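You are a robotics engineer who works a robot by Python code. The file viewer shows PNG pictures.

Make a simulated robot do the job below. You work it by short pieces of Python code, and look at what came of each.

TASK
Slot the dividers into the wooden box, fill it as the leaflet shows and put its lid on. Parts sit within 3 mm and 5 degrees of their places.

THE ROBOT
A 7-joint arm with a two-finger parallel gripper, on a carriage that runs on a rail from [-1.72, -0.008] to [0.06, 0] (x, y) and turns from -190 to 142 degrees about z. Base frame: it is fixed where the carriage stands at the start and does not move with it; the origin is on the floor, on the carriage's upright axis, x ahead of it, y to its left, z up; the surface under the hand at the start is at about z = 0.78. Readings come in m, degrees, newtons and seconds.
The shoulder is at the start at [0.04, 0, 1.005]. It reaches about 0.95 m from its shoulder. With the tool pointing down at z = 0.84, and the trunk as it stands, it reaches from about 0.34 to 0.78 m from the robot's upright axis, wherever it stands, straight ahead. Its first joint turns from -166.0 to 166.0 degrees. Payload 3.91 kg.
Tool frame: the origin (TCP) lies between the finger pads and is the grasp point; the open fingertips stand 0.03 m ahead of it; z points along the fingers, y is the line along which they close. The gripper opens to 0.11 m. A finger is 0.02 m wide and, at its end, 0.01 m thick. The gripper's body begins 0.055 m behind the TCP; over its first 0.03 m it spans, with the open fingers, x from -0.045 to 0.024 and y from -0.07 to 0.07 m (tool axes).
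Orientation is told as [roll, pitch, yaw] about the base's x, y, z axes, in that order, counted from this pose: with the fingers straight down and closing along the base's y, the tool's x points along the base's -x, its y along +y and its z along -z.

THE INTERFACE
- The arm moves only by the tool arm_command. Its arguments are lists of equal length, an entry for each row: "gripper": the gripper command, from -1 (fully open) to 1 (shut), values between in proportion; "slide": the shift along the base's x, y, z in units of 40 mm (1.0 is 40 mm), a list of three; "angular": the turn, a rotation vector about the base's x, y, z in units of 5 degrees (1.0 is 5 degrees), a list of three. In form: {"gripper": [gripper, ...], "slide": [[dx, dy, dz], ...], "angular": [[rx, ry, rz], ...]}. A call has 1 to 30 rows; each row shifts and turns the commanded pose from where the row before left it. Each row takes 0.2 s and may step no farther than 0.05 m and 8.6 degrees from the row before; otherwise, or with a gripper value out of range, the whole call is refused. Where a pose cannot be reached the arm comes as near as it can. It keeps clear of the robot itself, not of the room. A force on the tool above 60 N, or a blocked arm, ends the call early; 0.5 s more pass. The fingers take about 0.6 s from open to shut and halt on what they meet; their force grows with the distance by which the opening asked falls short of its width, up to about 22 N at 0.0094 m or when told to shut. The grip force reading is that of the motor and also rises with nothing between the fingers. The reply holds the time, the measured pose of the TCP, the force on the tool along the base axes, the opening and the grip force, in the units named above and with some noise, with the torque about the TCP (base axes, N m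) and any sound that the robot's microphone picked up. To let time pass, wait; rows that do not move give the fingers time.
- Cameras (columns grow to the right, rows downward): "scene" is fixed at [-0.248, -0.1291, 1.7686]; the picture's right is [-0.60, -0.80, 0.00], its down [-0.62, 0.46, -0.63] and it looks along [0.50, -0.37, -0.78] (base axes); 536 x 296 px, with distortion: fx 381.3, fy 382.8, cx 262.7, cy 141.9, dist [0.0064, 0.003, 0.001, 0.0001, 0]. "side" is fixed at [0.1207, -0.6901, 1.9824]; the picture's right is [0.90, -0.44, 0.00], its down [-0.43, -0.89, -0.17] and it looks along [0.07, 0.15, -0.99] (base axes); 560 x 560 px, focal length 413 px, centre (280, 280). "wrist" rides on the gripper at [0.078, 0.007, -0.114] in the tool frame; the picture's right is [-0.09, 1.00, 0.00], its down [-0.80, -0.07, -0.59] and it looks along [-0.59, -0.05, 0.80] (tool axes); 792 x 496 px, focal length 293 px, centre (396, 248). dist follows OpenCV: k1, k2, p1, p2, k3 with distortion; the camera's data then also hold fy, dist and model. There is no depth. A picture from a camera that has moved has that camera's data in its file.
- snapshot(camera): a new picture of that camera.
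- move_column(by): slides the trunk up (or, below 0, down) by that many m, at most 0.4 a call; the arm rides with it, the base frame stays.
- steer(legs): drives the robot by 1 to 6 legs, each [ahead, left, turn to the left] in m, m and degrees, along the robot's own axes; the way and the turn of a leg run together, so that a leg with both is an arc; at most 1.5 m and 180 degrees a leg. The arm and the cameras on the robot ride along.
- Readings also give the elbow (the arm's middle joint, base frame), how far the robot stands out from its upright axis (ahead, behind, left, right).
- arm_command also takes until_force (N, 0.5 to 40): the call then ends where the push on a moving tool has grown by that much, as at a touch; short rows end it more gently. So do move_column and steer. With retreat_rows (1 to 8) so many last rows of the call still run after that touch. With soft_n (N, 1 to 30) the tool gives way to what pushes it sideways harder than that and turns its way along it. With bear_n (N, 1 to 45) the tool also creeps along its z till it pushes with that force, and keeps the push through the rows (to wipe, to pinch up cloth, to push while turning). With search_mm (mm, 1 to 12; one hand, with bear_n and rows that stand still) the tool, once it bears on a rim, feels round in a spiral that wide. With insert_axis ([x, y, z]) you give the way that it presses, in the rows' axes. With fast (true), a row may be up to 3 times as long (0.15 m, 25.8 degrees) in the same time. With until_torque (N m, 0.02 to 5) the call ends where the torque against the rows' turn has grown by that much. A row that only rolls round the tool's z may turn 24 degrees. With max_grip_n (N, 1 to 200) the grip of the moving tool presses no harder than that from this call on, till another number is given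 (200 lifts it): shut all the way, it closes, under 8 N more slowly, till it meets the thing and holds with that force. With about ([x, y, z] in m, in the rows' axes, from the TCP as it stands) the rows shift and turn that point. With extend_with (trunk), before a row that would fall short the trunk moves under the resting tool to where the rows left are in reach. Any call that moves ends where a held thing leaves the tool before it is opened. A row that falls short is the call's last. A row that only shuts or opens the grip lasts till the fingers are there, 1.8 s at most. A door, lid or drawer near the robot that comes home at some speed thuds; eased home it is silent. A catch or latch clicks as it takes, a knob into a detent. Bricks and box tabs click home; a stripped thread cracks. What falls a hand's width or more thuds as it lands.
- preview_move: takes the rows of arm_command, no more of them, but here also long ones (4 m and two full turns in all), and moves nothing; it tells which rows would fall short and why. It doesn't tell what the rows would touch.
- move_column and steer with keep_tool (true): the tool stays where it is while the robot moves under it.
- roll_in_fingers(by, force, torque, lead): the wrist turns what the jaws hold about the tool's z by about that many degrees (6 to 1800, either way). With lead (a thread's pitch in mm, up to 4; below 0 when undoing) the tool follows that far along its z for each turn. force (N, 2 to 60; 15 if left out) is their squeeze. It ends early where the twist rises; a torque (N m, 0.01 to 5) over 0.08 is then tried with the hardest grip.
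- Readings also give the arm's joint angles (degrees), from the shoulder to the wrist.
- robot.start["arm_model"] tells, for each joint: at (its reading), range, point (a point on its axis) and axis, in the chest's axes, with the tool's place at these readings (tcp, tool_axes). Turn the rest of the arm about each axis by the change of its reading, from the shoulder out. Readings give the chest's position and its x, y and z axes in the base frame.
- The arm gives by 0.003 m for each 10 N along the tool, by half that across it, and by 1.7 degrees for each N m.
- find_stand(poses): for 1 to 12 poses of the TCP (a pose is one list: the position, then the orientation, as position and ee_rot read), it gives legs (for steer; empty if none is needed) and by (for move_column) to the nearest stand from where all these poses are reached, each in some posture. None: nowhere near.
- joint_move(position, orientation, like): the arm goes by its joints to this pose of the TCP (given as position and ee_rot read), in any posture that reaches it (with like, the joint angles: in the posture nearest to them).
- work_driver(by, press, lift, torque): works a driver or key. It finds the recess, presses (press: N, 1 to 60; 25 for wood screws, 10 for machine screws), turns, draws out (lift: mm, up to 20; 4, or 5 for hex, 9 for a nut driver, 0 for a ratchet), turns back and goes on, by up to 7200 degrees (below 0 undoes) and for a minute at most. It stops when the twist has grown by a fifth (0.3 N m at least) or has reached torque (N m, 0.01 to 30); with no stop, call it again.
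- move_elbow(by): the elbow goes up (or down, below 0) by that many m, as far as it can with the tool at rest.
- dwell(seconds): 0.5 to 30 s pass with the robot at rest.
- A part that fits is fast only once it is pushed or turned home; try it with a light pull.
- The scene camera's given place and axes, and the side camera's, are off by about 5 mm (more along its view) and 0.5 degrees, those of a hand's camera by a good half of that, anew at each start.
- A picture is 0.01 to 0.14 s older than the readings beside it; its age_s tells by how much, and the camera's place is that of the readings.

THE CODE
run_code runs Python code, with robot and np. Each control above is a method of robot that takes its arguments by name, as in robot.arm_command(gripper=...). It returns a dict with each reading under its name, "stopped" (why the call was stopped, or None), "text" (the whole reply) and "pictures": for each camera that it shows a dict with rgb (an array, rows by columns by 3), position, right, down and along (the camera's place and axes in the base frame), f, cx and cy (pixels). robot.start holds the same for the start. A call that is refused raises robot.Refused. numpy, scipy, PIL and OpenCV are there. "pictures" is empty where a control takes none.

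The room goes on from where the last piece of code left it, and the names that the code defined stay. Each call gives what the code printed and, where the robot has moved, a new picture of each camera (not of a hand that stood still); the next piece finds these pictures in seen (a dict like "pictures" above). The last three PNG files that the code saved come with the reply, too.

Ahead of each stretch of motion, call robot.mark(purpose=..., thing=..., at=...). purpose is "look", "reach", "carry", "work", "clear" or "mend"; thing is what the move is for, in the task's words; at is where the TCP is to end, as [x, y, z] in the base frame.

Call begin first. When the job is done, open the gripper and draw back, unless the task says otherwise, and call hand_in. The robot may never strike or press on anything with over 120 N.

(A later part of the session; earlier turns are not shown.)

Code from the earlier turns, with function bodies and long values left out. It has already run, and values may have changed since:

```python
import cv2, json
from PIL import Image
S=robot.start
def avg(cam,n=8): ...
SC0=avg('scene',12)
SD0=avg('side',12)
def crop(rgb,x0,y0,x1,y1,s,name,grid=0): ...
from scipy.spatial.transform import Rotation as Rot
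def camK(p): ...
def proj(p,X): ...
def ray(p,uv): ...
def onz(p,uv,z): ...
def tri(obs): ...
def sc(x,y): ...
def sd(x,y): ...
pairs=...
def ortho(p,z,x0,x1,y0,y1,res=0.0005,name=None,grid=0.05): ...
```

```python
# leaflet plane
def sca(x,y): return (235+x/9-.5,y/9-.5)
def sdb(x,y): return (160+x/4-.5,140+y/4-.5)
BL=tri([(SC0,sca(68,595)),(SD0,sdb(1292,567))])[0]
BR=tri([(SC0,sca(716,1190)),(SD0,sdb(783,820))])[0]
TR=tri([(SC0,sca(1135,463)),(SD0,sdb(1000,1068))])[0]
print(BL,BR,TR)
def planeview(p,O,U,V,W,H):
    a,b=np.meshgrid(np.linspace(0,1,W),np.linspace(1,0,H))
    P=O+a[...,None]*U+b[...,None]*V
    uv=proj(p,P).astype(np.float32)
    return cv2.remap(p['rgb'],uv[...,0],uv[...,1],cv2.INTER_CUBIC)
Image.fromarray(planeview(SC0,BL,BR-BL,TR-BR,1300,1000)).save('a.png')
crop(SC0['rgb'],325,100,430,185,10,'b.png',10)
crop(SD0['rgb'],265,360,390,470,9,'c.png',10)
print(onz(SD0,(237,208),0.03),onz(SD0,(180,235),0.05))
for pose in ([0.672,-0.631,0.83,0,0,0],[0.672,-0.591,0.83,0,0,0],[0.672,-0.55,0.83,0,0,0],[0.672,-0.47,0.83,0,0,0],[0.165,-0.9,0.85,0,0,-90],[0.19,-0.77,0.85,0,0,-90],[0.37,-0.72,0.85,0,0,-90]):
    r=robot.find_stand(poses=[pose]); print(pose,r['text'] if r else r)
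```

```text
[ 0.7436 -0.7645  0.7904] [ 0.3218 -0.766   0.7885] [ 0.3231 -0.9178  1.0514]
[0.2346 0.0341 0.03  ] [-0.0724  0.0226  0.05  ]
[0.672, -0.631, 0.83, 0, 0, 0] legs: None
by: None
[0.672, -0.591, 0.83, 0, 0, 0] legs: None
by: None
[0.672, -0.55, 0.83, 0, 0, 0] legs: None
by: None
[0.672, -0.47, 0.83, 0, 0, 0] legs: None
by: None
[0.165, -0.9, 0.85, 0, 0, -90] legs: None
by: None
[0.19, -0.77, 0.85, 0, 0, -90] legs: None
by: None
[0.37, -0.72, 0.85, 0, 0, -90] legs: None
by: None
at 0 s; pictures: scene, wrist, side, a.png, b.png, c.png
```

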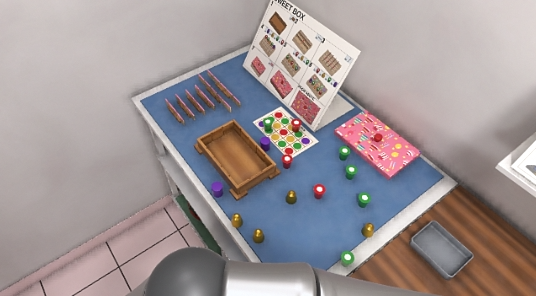

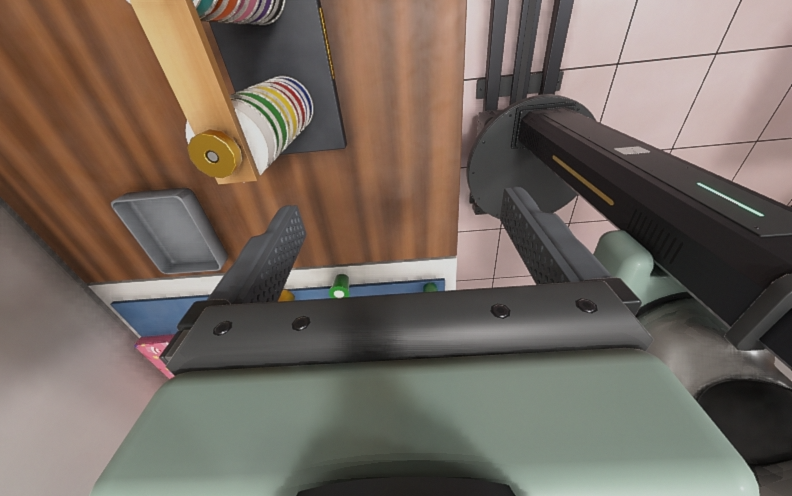

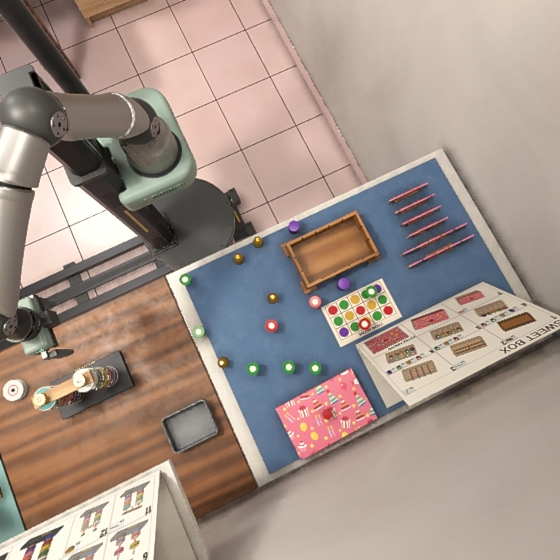

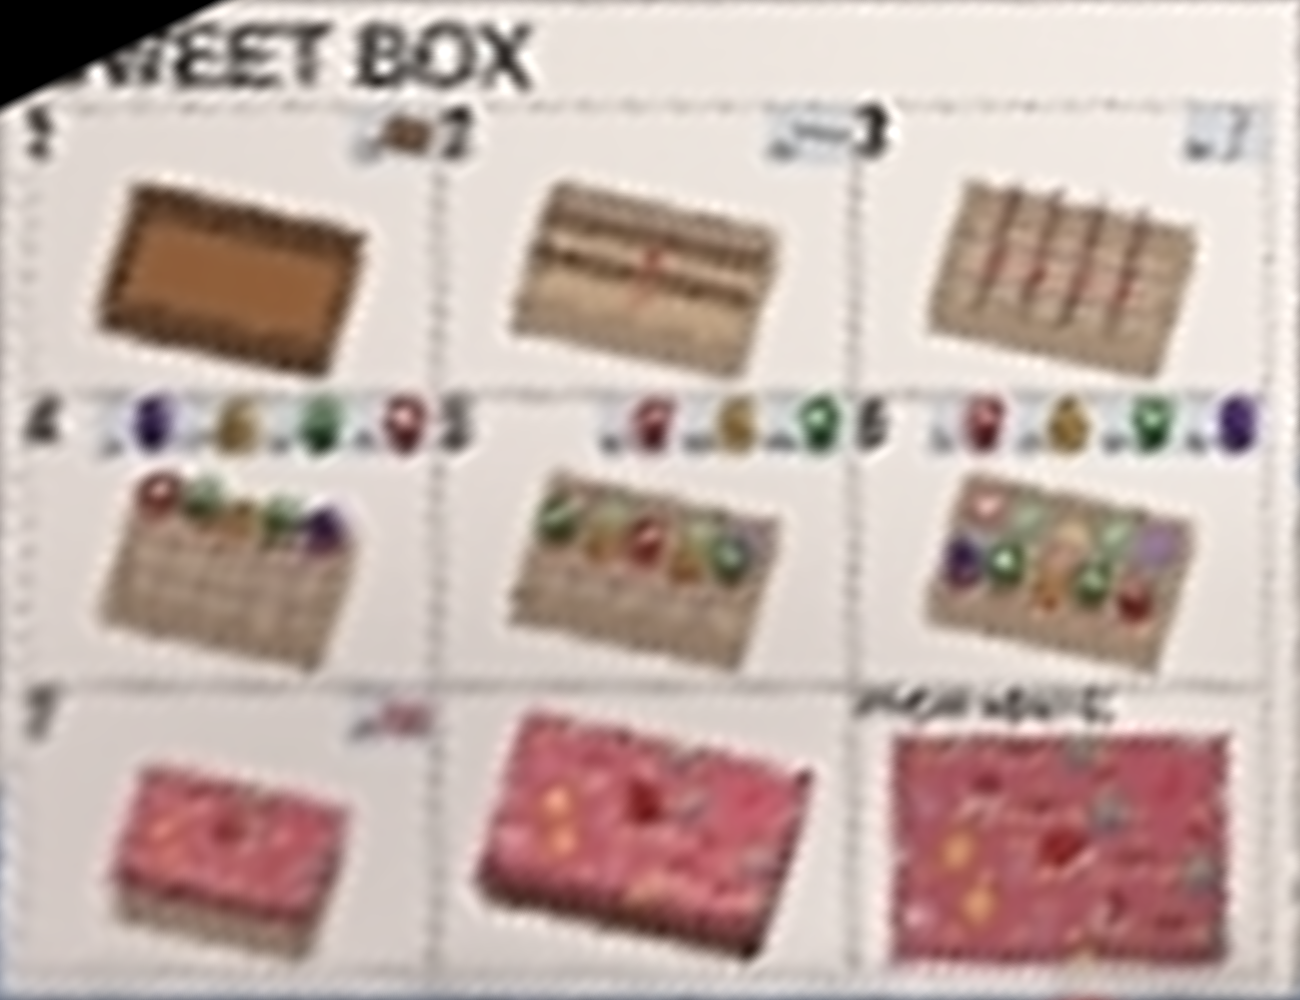

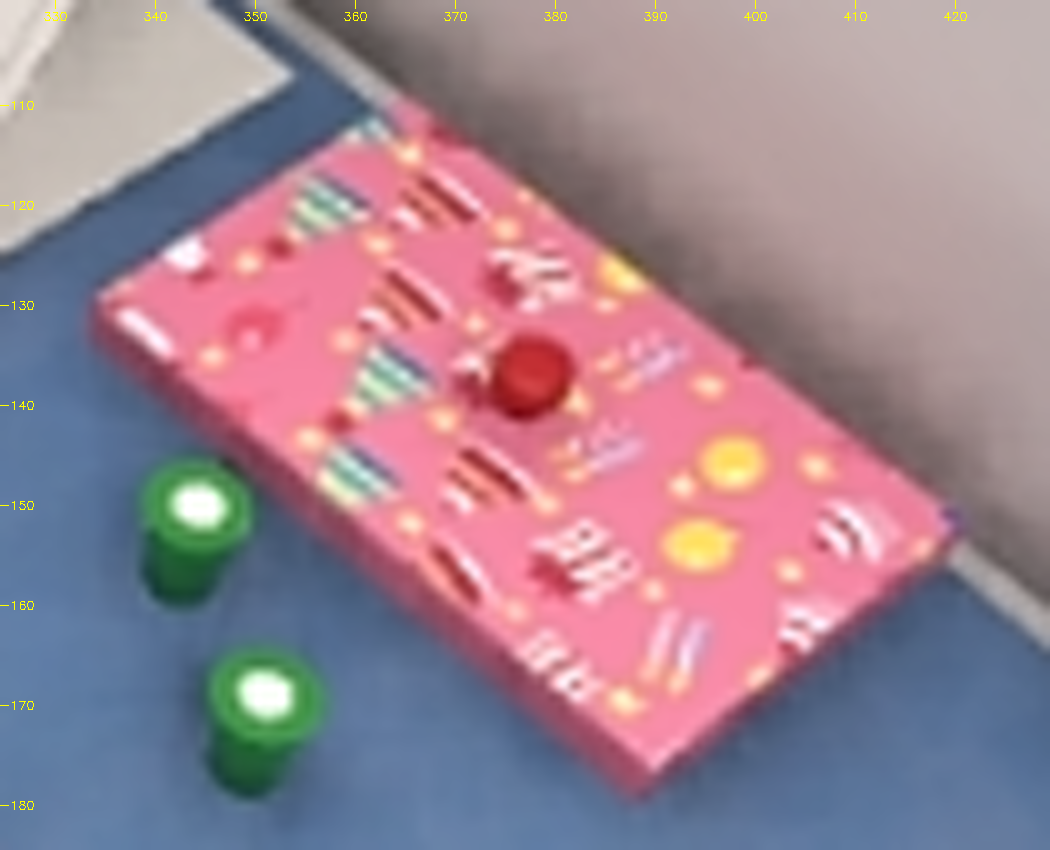

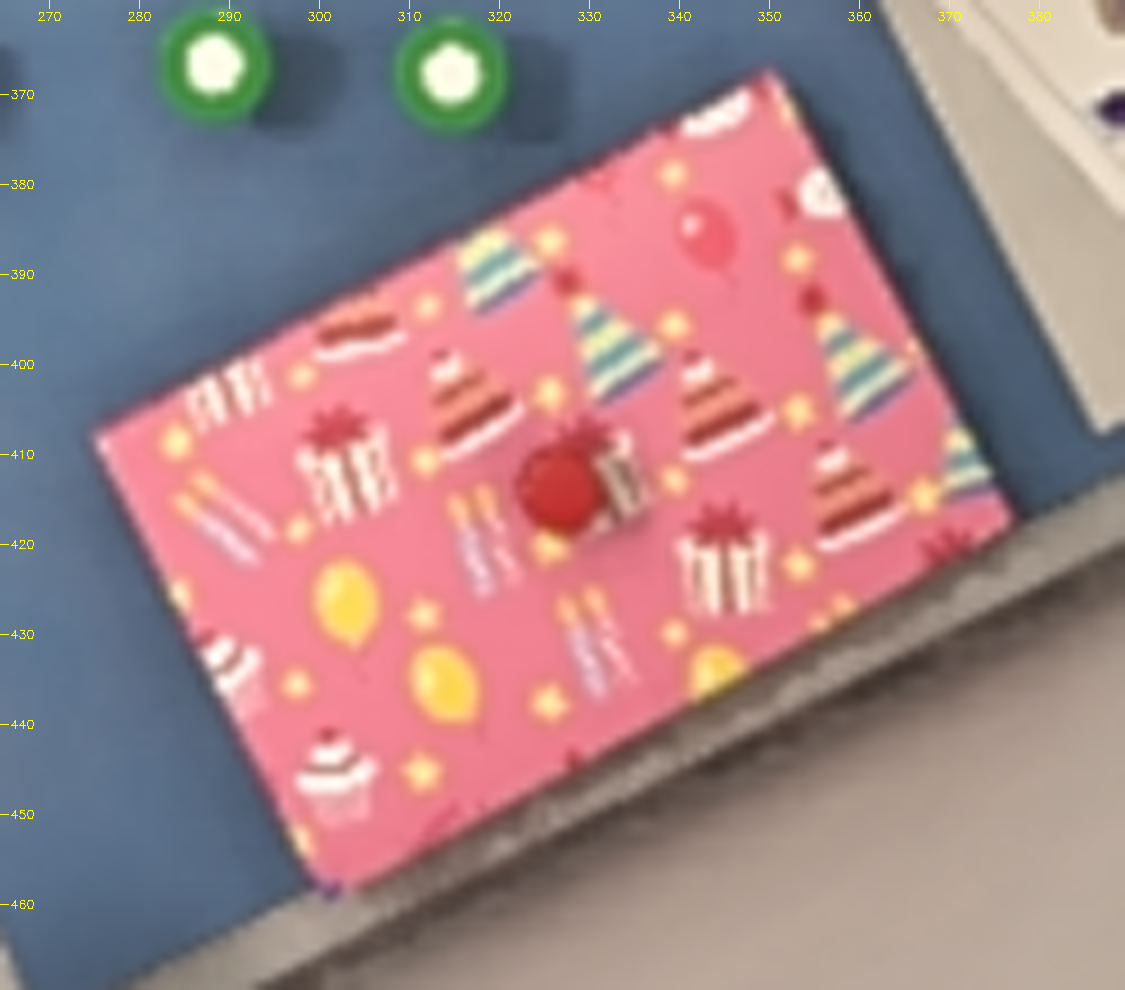

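```python
R0=np.diag([-1.,1,-1])
def Rof(rpy): return Rot.from_euler('xyz',rpy,degrees=True).as_matrix()@R0
def rpyof(R): return Rot.from_matrix(R@R0.T).as_euler('xyz',degrees=True)
def show(r,keys=('stopped','clock','position','ee_rot','ft_force','wrist_torque','finger_gap','grasp_force','joint angles')):
    print(' | '.join('%s: %s'%(k,r.get(k)) for k in keys))
WP=[dict(S['pictures']['wrist'],tcp=np.array(S['position']),rpy=np.array(S['ee_rot']),tag='start')]
robot.mark(purpose='reach',thing='long divider',at=[-0.313,-0.42,1.045])
r=robot.steer(legs=[[0.06,0,0],[0,0,-65]],keep_tool=True)
print(r['text'])
```

```text
clock: 1.3
position: [-0.3133, -0.4194, 1.0456]
ee_rot: [0.0, 0.0, 0.0]
ft_force: [-0.4, -0.4, 0.3]
wrist_torque: [-0.01, -0.02, 0.02]
finger_gap: 0.1101
grasp_force: 0.1
joint angles: [132.2, 28.2, -0.2, 79.2, 0.1, 72.7, -132.4]
elbow: [-0.0724, -0.1568, 1.3232]
trunk travel left (down, up): [-0.45, 0.14]
robot x, y, heading: [0.0276, 0.0046, 0.1]
stands out: [0.241, 1.96, 0.22, 0.49]
chest position: [0.0301, -0.0007, 1.0057]
chest axes: [[1.0, 0.0, 0.0001], [0.0, 1.0, 0.0], [-0.0001, 0.0, 1.0]]
cut short: leg 1
at 1 s; pictures: scene, wrist, side
```

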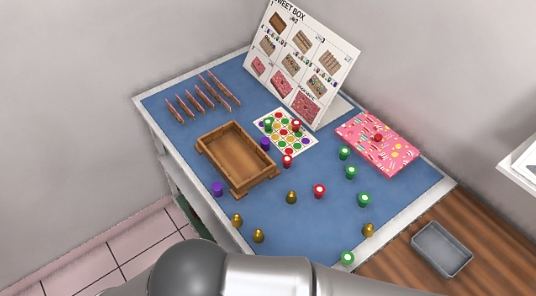

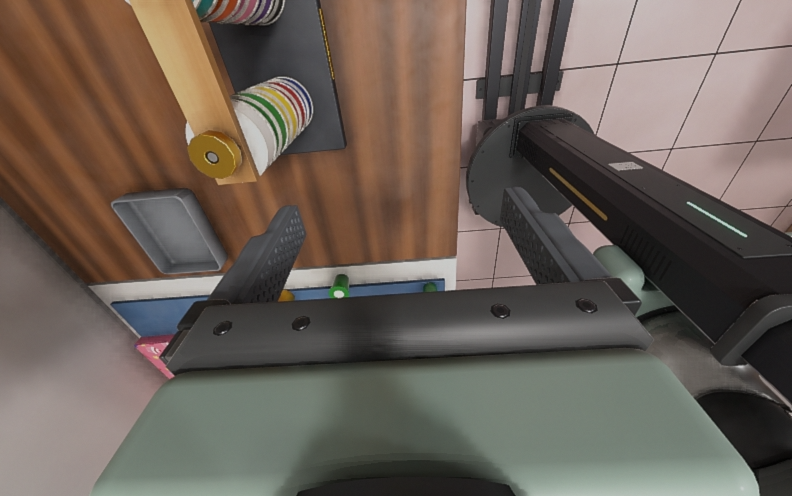

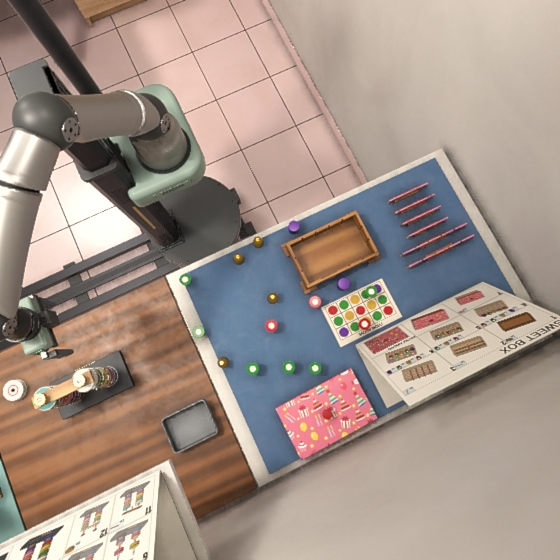

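```python
def Rlean(yaw,lean):
    # yaw as in ee_rot; lean>0: fingers point toward the camera side (tool +x) seen from the wrist
    return Rot.from_euler('z',yaw,degrees=True).as_matrix()@R0@Rot.from_euler('y',lean,degrees=True).as_matrix()
print(Rlean(180,30))
def fs(p,R):
    r=robot.find_stand(poses=[list(map(float,p))+list(map(float,rpyof(R)))]); return r['text'].replace('\n',' ')
for x,y in ((0.672,-0.43),(0.672,-0.47),(0.672,-0.51),(0.672,-0.55),(0.672,-0.591),(0.62,-0.591),(0.672,-0.631),(0.62,-0.631),(0.59,-0.631)):
    for lean in (0,10,20,30,40,50,60):
        t=fs([x,y,0.825],Rlean(180,lean))
        if 'None' not in t: print(x,y,lean,t); break
    else: print(x,y,'none')
for lean in (20,30,40,45,50,60):
    print('lid',lean,fs([0.165,-0.895,0.83],Rlean(100,lean)),fs([0.165,-0.895,0.83],Rlean(-80,-lean)))
```

```text
[[ 0.866 -0.     0.5  ]
 [-0.    -1.    -0.   ]
 [ 0.5    0.    -0.866]]
0.672 -0.43 0 legs: [[0.0347, 0.0003, 0.0], [0.0, 0.0, -30.0]] by: 0.0
0.672 -0.47 10 legs: [[0.0347, 0.0003, 0.0], [0.0, 0.0, -15.0]] by: 0.0
0.672 -0.51 20 legs: [[0.0347, 0.0003, 0.0], [0.0, 0.0, -15.0]] by: 0.0
0.672 -0.55 40 legs: [[0.0347, 0.0003, 0.0]] by: 0.0
0.672 -0.591 50 legs: [[0.0347, 0.0003, 0.0], [0.0, 0.0, -60.0]] by: 0.0
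0.62 -0.591 30 legs: [[0.0347, 0.0003, 0.0], [0.0, 0.0, -60.0]] by: 0.0
0.672 -0.631 none
0.62 -0.631 60 legs: [[0.0347, 0.0003, 0.0], [0.0, 0.0, -30.0]] by: 0.0
0.59 -0.631 40 legs: [[0.0347, 0.0003, 0.0], [0.0, 0.0, -60.0]] by: 0.0
lid 20 legs: None by: None legs: None by: None
lid 30 legs: None by: None legs: None by: None
lid 40 legs: None by: None legs: None by: None
lid 45 legs: None by: None legs: None by: None
lid 50 legs: [[0.0347, 0.0003, 0.0], [0.0, 0.0, -90.0]] by: 0.0 legs: [[0.0347, 0.0003, 0.0], [0.0, 0.0, -90.0]] by: 0.0
lid 60 legs: [[0.0347, 0.0003, 0.0], [0.0, 0.0, -30.0]] by: 0.0 legs: [[0.0347, 0.0003, 0.0], [0.0, 0.0, -30.0]] by: 0.0
at 1 s; pictures: scene, wrist, side
```

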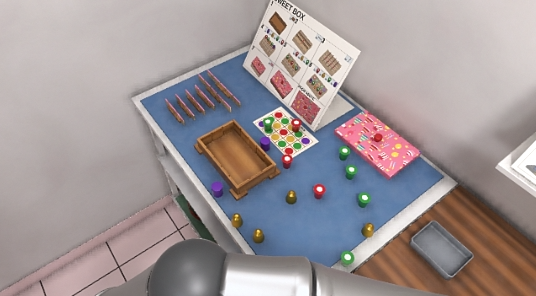

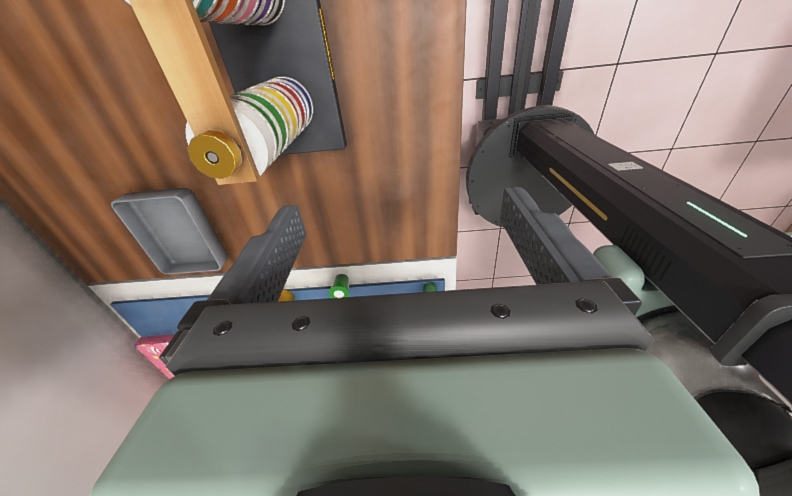

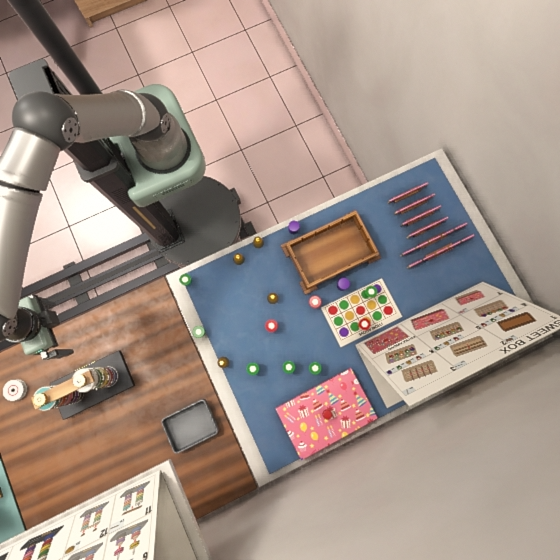

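```python
a=np.radians(65)
r=robot.steer(legs=[[0,0,-65],[0.032*np.cos(a),0.032*np.sin(a),0]],keep_tool=True)
print(r['text'])
```

```text
clock: 11.9
position: [-0.3129, -0.4195, 1.0454]
ee_rot: [0.2, 0.1, 0.3]
ft_force: [0.1, 0.1, -0.5]
wrist_torque: [0.06, 0.02, 0.01]
finger_gap: 0.1101
grasp_force: 0.1
joint angles: [87.7, 26.7, 24.0, 84.1, -11.3, 71.6, -127.3]
elbow: [-0.0916, -0.1431, 1.3301]
trunk travel left (down, up): [-0.451, 0.139]
robot x, y, heading: [0.0624, -0.0012, -64.6]
stands out: [0.288, 0.951, 0.239, 1.853]
chest position: [0.0607, -0.0004, 1.0052]
chest axes: [[0.4282, -0.9037, 0.0], [0.9037, 0.4282, -0.0001], [0.0, 0.0001, 1.0]]
at 12 s; pictures: scene, wrist, side
```

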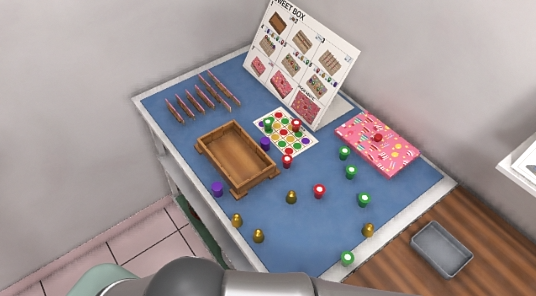

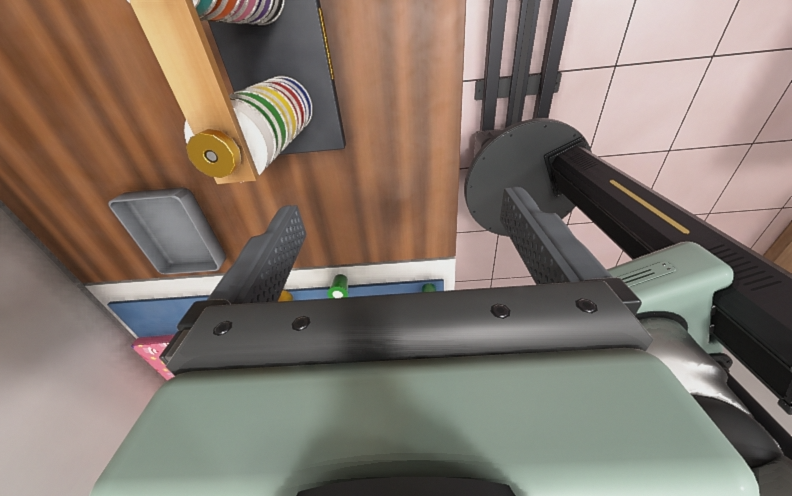

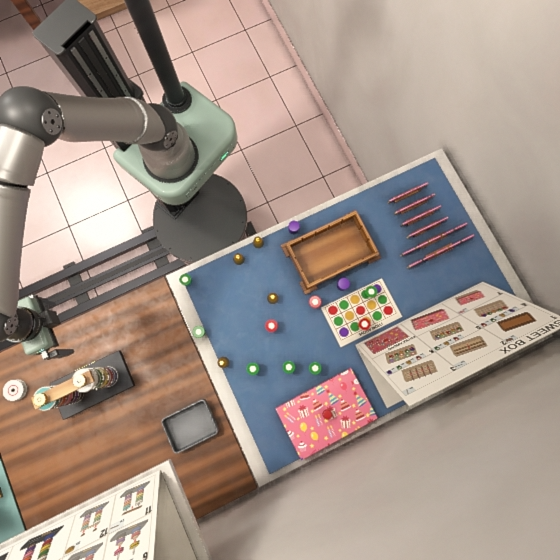

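```python
from scipy.spatial.transform import Slerp
ST={'r':r,'g':-1.0}
def cur():
    r=ST['r']; return np.array(r['position'],float),Rof(r['ee_rot'])
def gcmd(gap): return float(np.clip(1-2*gap/0.11,-1,1))
def rows_from(poses,p0=None,Rs=None):
    if p0 is None: p0,Rs=cur()
    sl=[];an=[]
    for p,R in poses:
        sl.append(((np.array(p)-p0)/0.04).tolist())
        an.append((np.degrees(Rot.from_matrix(R@Rs.T).as_rotvec())/5).tolist())
        p0=np.array(p);Rs=R
    return sl,an
def prev(poses,g=None):
    sl,an=rows_from(poses)
    try:
        r=robot.preview_move(gripper=[ST['g'] if g is None else g]*len(sl),slide=sl,angular=an)
        return r['text']
    except robot.Refused as e: return 'REFUSED '+str(e)
via=[([0.05,-0.5,1.03],Rlean(-45,0)),([0.36,-0.5,1.0],Rlean(-100,0)),([0.5,-0.52,0.95],Rlean(-180,20))]
for x,y in ((0.672,-0.591),(0.65,-0.591),(0.63,-0.591),(0.63,-0.631),(0.61,-0.631),(0.59,-0.631)):
    for lean in (25,30,35,40,45,50):
        t=prev(via+[([x,y,0.825],Rlean(180,lean))])
        print(x,y,lean,t.replace('\n',' / ')[:200])
```

```text
0.672 -0.591 25 would fall short: row 4 (row 4: the arm is stretched; short by 0.012 m and 0.0 degrees; no clear posture reaches the last pose from here; it does with the tool turned by [-19.0, -21.0, -9.0] degrees a
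0.672 -0.591 30 every row is in reach
0.672 -0.591 35 every row is in reach
0.672 -0.591 40 every row is in reach
0.672 -0.591 45 every row is in reach
0.672 -0.591 50 every row is in reach
0.65 -0.591 25 every row is in reach
0.65 -0.591 30 every row is in reach
0.65 -0.591 35 every row is in reach
0.65 -0.591 40 every row is in reach
0.65 -0.591 45 every row is in reach
0.65 -0.591 50 every row is in reach
0.63 -0.591 25 every row is in reach
0.63 -0.591 30 every row is in reach
0.63 -0.591 35 every row is in reach
0.63 -0.591 40 every row is in reach
0.63 -0.591 45 every row is in reach
0.63 -0.591 50 every row is in reach
0.63 -0.631 25 would fall short: row 4 (row 4: the arm is stretched; short by 0.016 m and 0.0 degrees; no clear posture reaches the last pose from here; it does with the tool turned by [-19.0, -21.0, -9.0] degrees a
0.63 -0.631 30 would fall short: row 4 (row 4: the arm is stretched; short by 0.003 m and 0.0 degrees; no clear posture reaches the last pose from here; it does with the tool turned by [-18.0, -21.0, -11.0] degrees 
0.63 -0.631 35 every row is in reach
0.63 -0.631 40 every row is in reach
0.63 -0.631 45 every row is in reach
0.63 -0.631 50 every row is in reach
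0.61 -0.631 25 every row is in reach
0.61 -0.631 30 every row is in reach
0.61 -0.631 35 every row is in reach
0.61 -0.631 40 every row is in reach
0.61 -0.631 45 every row is in reach
0.61 -0.631 50 every row is in reach
0.59 -0.631 25 every row is in reach
0.59 -0.631 30 every row is in reach
0.59 -0.631 35 every row is in reach
0.59 -0.631 40 every row is in reach
0.59 -0.631 45 every row is in reach
0.59 -0.631 50 every row is in reach
at 12 s; pictures: scene, wrist, side
```

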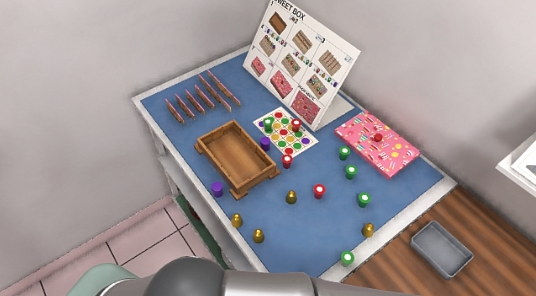

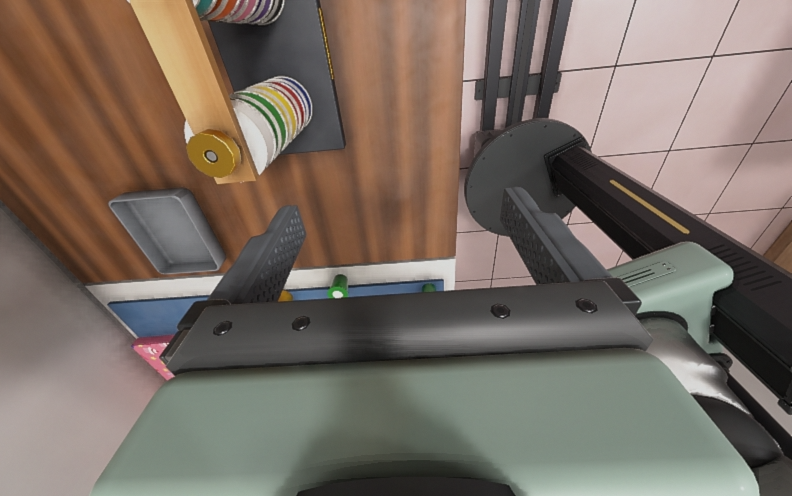

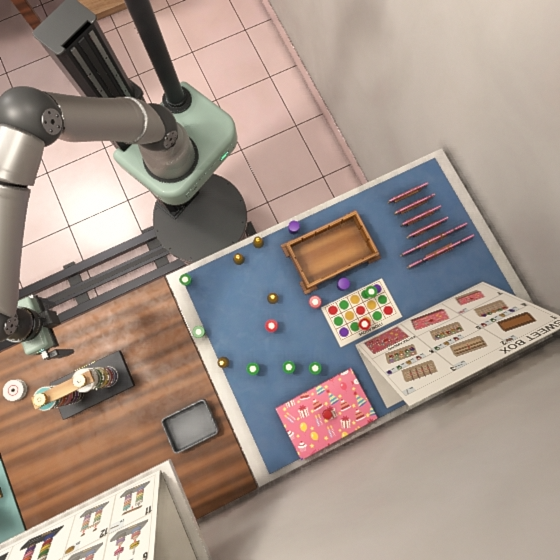

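```python
def plan(wps,v=0.04,w=7.5,blend=0.02,p0=None,Rs=None,ends=(1,1)):
    """wps: list of (p,R[,vmax]); returns list of poses for rows and the fractional waypoint index of each"""
    if p0 is None: p0,Rs=cur()
    P=[np.array(p0,float)]+[np.array(x[0],float) for x in wps]; RR=[Rs]+[x[1] for x in wps]
    V=[x[2] if len(x)>2 else v for x in wps]
    T=[0.]
    for i in range(1,len(P)):
        d=np.linalg.norm(P[i]-P[i-1]); a=np.degrees(Rot.from_matrix(RR[i]@RR[i-1].T).magnitude())
        T.append(T[-1]+max(d/V[i-1],a/w,1e-3))
    T=np.array(T); tot=T[-1]
    sl=Slerp(T,Rot.from_matrix(np.array(RR))); P=np.array(P)
    pos=lambda t: np.stack([np.interp(t,T,P[:,k]) for k in range(3)],-1)
    n=int(np.ceil(tot+0.5*sum(ends)*(tot>1.5)-1e-6)); n=max(n,1)
    st=np.ones(n)
    if n>2:
        if ends[0]: st[0]=0.5
        if ends[1]: st[-1]=0.5
    ts=np.cumsum(st)/st.sum()*tot; ts[-1]=tot
    out=[]
    for t in ts:
        h=min(0.6 if blend else 0,t,tot-t)
        tt=np.clip(np.linspace(t-h,t+h,7),0,tot)
        out.append((pos(tt).mean(0),sl(tt).mean().as_matrix()))
    return out,np.interp(ts,T,np.arange(len(T)))
def send(poses,g=None,quiet=False,**kw):
    sl,an=rows_from(poses)
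    if g is None: g=ST['g']
    gs=list(g) if np.ndim(g) else [g]*len(sl)
    r=None
    for i in range(0,len(sl),30):
        r=robot.arm_command(gripper=[float(x) for x in gs[i:i+30]],slide=sl[i:i+30],angular=an[i:i+30],**kw)
        ST['r']=r
        if r['stopped']: break
    ST['g']=gs[-1]
    if not quiet:
        show(r)
        extra=[l for l in r['text'].split('\n') if l.split(':')[0] not in ('clock','position','ee_rot','ft_force','wrist_torque','finger_gap','grasp_force','joint angles','elbow','trunk travel left (down, up)','robot x, y, heading','stands out','chest position','chest axes')]
        if extra: print('   >>',extra)
    return r
def go(wps,g=None,v=0.04,w=7.5,**kw):
    poses,idx=plan(wps,v,w)
    return send(poses,g,**kw)
def wsnap(tag,n=4):
    ps=[robot.snapshot(camera='wrist') for i in range(n)]
    pics=[x['pictures']['wrist'] for x in ps]
    q=dict(pics[-1]); q['rgb']=np.clip(np.mean([x['rgb'] for x in pics],0)+.5,0,255).astype(np.uint8)
    for k in ('position','right','down','along'): q[k]=np.mean([x[k] for x in pics],0)
    q['tcp']=np.array(ST['r']['position']); q['rpy']=np.array(ST['r']['ee_rot']); q['tag']=tag; q['gap']=ST['r']['finger_gap']
    q['spread']=np.std([x['position'] for x in pics],0)
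    WP.append(q); return q
def save(q,name,s=2):
    Image.fromarray(cv2.resize(q['rgb'],None,fx=s,fy=s,interpolation=cv2.INTER_CUBIC)).save(name)
robot.mark(purpose='reach',thing='long divider',at=[0.645,-0.591,0.83])
r=go([([0.10,-0.50,1.0],Rlean(-70,0))],g=gcmd(0.11))
V1=wsnap('V1'); save(V1,'a.png'); print(V1['spread'])
r=go([([0.37,-0.495,0.915],Rlean(-110,5))])
V2=wsnap('V2'); save(V2,'b.png'); print(V2['spread'])
```

```text
stopped: None | clock: 14.8 | position: [0.1002, -0.5012, 1.0014] | ee_rot: [-0.2, 0.0, -70.2] | ft_force: [-0.1, 0.0, -0.6] | wrist_torque: [0.0, -0.02, -0.02] | finger_gap: 0.1101 | grasp_force: 0.1 | joint angles: [44.4, 17.1, 26.0, 105.9, -8.9, 59.0, -9.3]
   >> ["joints allow a turn about the tool's z of: [190.0, -210.0]"]
[0. 0. 0.]
stopped: None | clock: 17.0 | position: [0.3708, -0.4952, 0.9128] | ee_rot: [0.1, 5.1, -110.0] | ft_force: [0.0, 0.0, -0.1] | wrist_torque: [0.01, 0.01, -0.03] | finger_gap: 0.1101 | grasp_force: 0.1 | joint angles: [9.5, 35.2, 21.1, 92.7, -9.4, 57.2, 59.0]
   >> ["joints allow a turn about the tool's z of: [160.0, -270.0]"]
[0. 0. 0.]
at 17 s; pictures: scene, wrist, side, a.png, b.png
```

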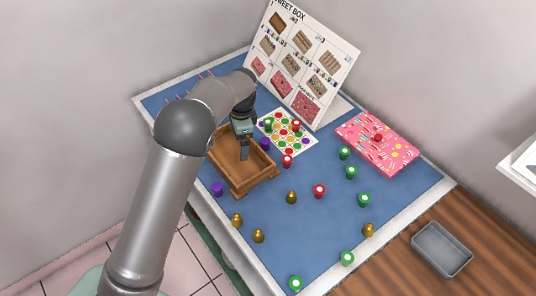

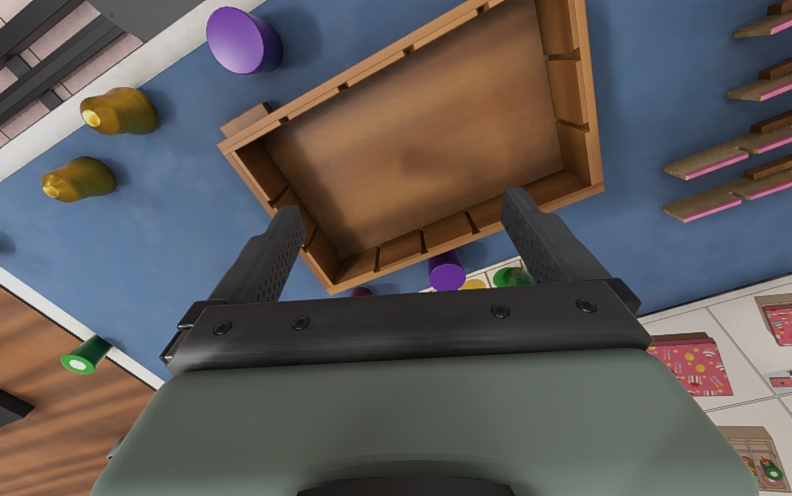

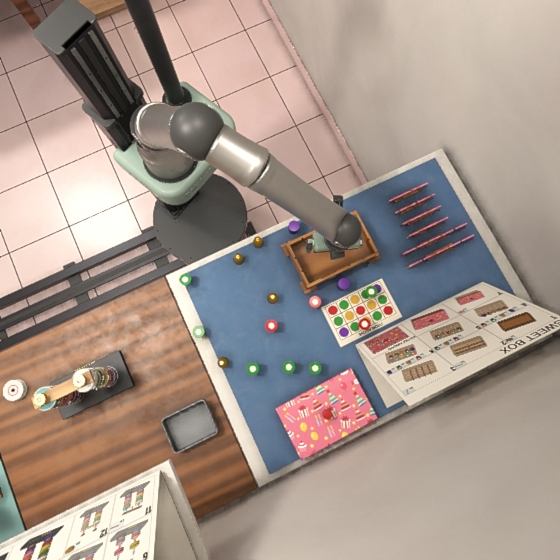

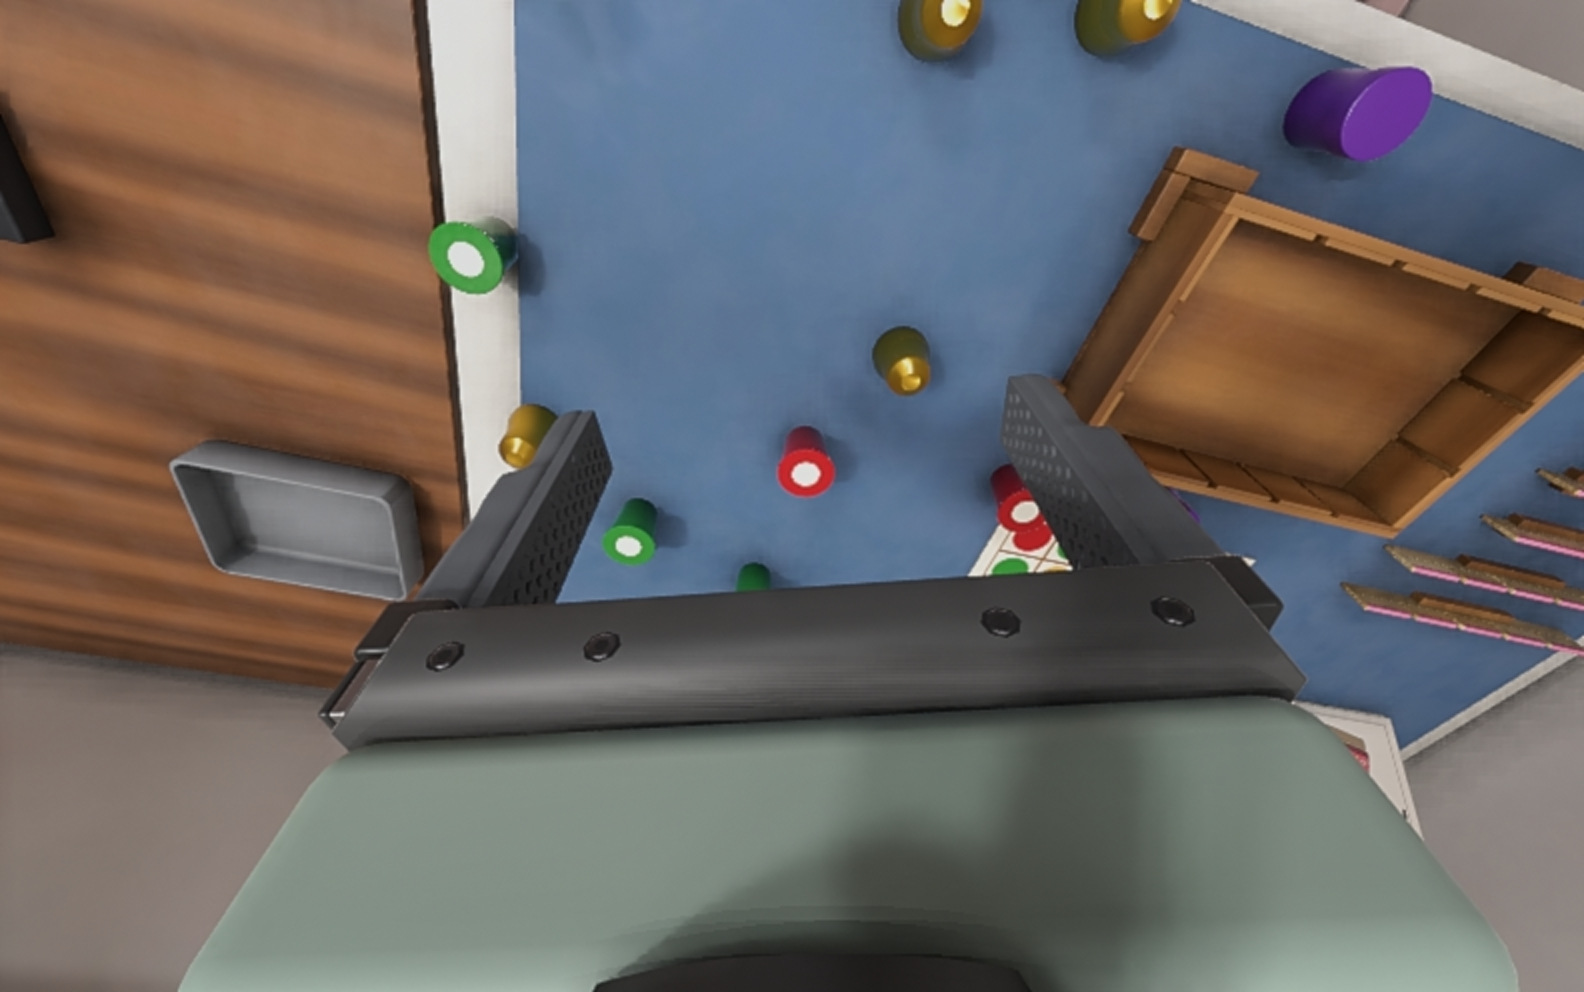

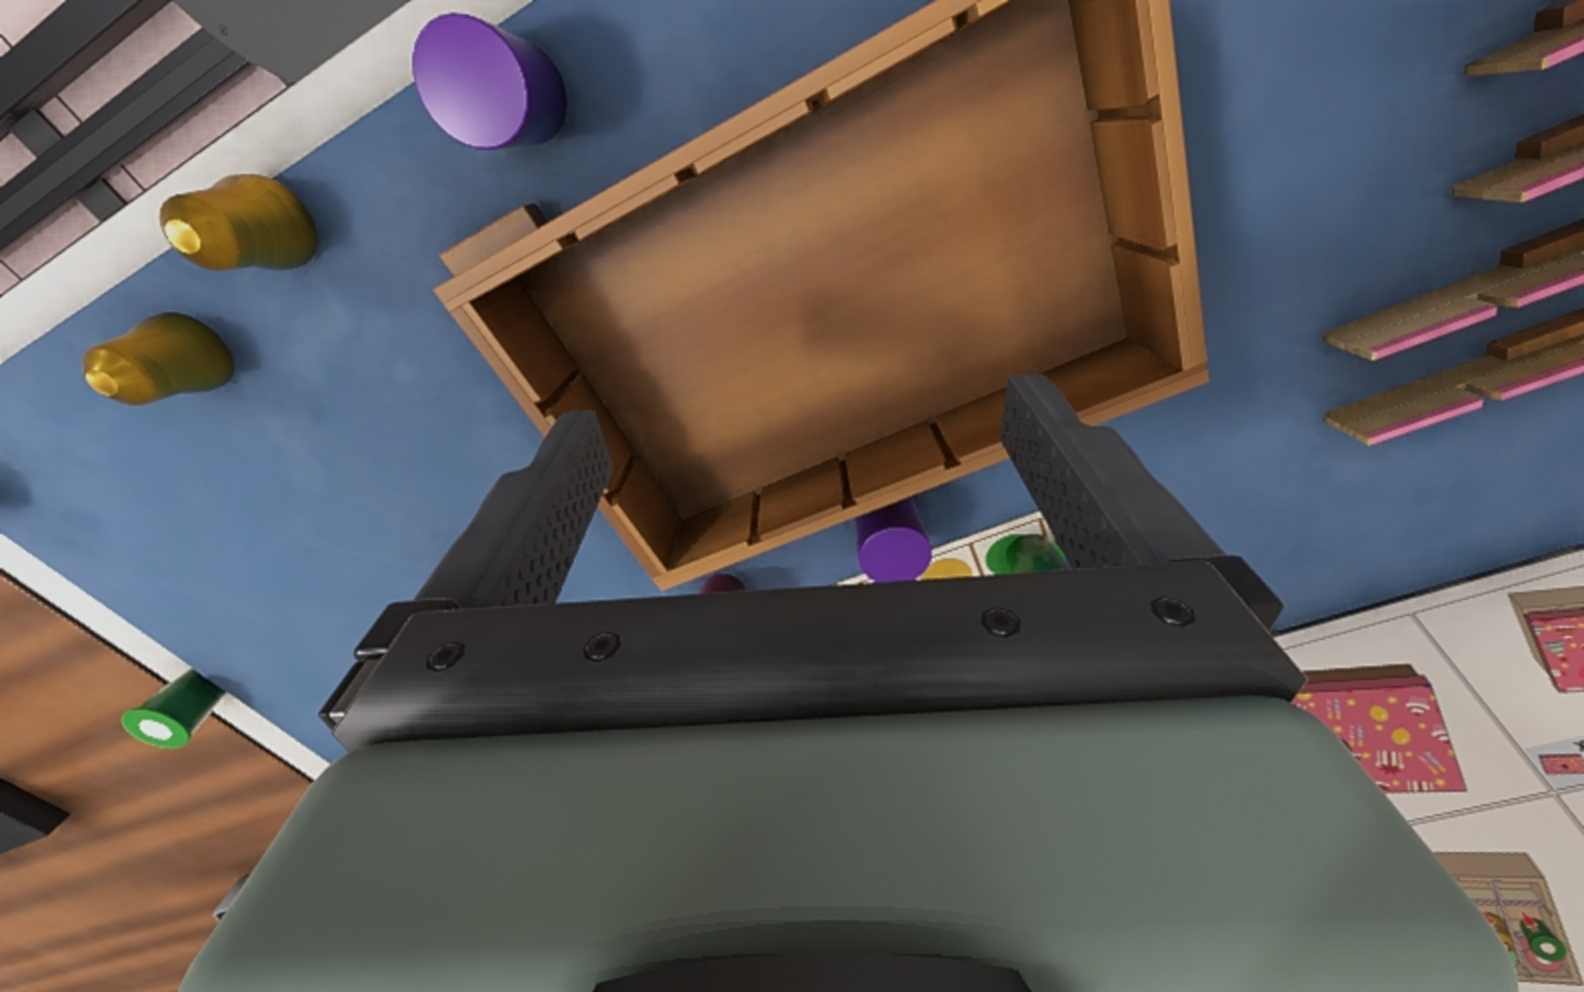

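```python
def mount(q):
    R=Rof(q['rpy']); Rc=np.array([q['right'],q['down'],q['along']]).T
    return R.T@(q['position']-q['tcp']), R.T@Rc
for q in WP: print(q['tag'],mount(q)[0],mount(q)[1].T.ravel())
print(seen['wrist']['position'],V2['position'])
r=go([([0.43,-0.52,0.925],Rlean(-180,35))],g=gcmd(0.11))
V3=wsnap('V3'); save(V3,'a.png'); print(mount(V3)[0])
```

```text
start [ 0.0778  0.0061 -0.1139] [-0.0877  0.9962  0.0002 -0.7997 -0.0703 -0.5962 -0.5938 -0.0524  0.8029]
V1 [ 0.0788  0.0068 -0.1136] [-0.0867  0.9961  0.0014 -0.8013 -0.0688 -0.5943 -0.592  -0.0526  0.8043]
V2 [ 0.0779  0.0051 -0.1141] [-0.0866  0.9962 -0.0017 -0.7997 -0.0706 -0.5961 -0.5939 -0.0503  0.8029]
[ 0.3985 -0.4335  1.0334] [ 0.3985 -0.4335  1.0334]
stopped: None | clock: 19.7 | position: [0.4286, -0.5183, 0.9265] | ee_rot: [0.2, 35.0, -179.9] | ft_force: [0.6, 0.9, 0.1] | wrist_torque: [0.01, -0.04, -0.01] | finger_gap: 0.1101 | grasp_force: 0.0 | joint angles: [17.3, 35.4, 24.2, 97.9, 30.0, 36.3, 93.7]
   >> ["joints allow a turn about the tool's z of: [90.0, -330.0]"]
[ 0.0786  0.0082 -0.1135]
at 20 s; pictures: scene, wrist, side, a.png
```

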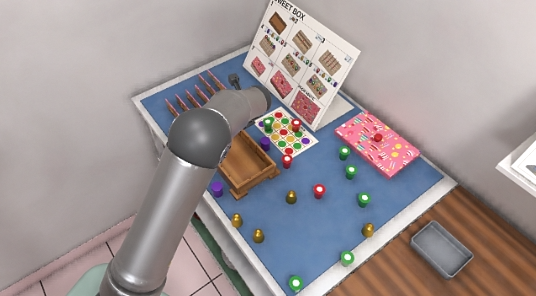

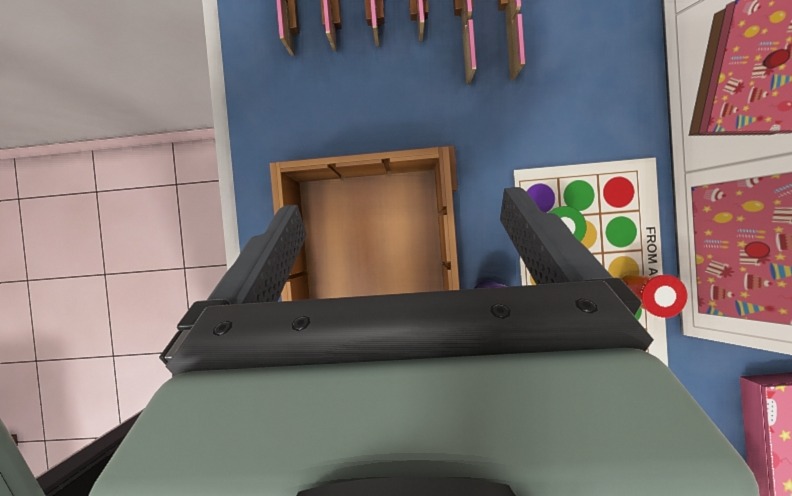

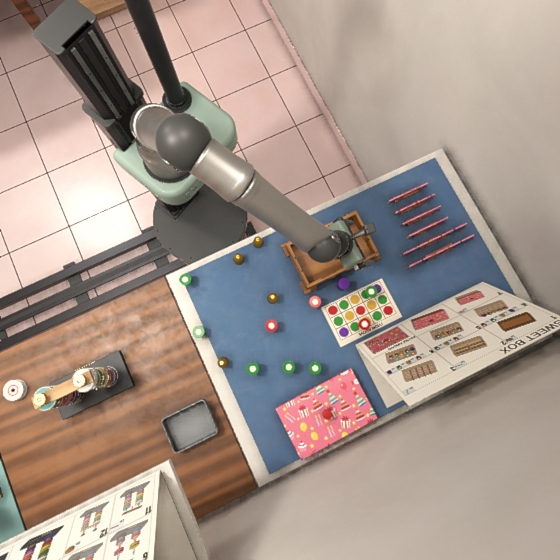

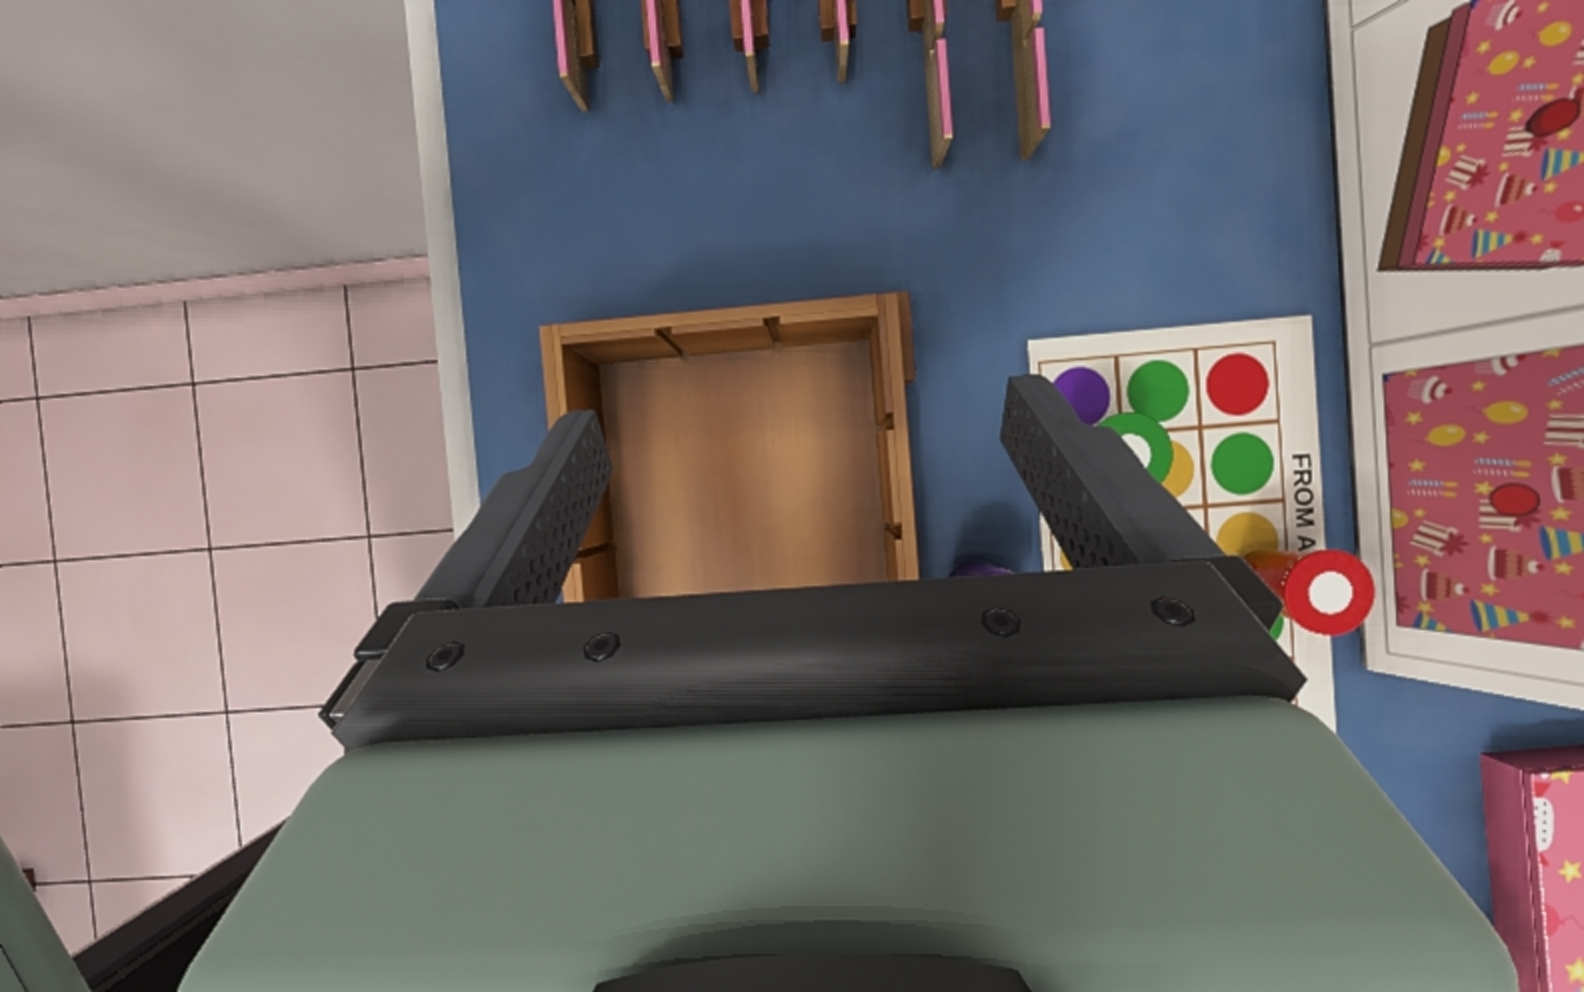

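```python
MT=np.array([0.0780,0.0067,-0.1140])
MR=np.array([S['pictures']['wrist'][k] for k in ('right','down','along')]).T; MR=R0.T@MR
U_,_,Vt_=np.linalg.svd(MR); MR=U_@Vt_
def tcp_from(q):
    Rc=np.array([q['right'],q['down'],q['along']]).T; U,_,Vt=np.linalg.svd(Rc); Rc=U@Vt
    R=Rc@MR.T; return np.array(q['position'])-R@MT,R
for q in WP:
    p,R=tcp_from(q); print(q['tag'],p,rpyof(R),q['tcp'],q['rpy'])
def cur():
    return tcp_from(robot.snapshot(camera='wrist')['pictures']['wrist'])
r=go([([0.635,-0.591,0.882],Rlean(-180,35))],g=gcmd(0.024))
V4=wsnap('V4'); save(V4,'a.png'); p,R=cur(); print(p,rpyof(R))
```

```text
start [-0.3126 -0.4203  1.0453] [0. 0. 0.] [-0.3128 -0.4197  1.0454] [0. 0. 0.]
V1 [ 0.0999 -0.5002  1.0008] [ -0.2587   0.1386 -70.1404] [ 0.1002 -0.5012  1.0014] [ -0.2   0.  -70.2]
V2 [ 0.3696 -0.4949  0.9129] [   0.2121    5.0953 -109.9415] [ 0.3708 -0.4952  0.9128] [   0.1    5.1 -110. ]
V3 [ 0.4297 -0.5201  0.9265] [   0.339    35.1157 -179.9156] [ 0.4286 -0.5183  0.9265] [   0.2   35.  -179.9]
stopped: None | clock: 21.6 | position: [0.6355, -0.5888, 0.8815] | ee_rot: [-0.1, 34.8, -179.8] | ft_force: [-1.2, 0.0, -0.3] | wrist_torque: [-0.02, -0.03, -0.02] | finger_gap: 0.024 | grasp_force: 0.0 | joint angles: [-8.3, 63.8, 12.1, 47.4, 21.8, 49.5, 115.4]
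   >> ["joints allow a turn about the tool's z of: [60.0, -320.0]"]
[ 0.6344 -0.589   0.8807] [  -0.0353   34.9276 -179.8427]
at 22 s; pictures: scene, wrist, side, a.png
```

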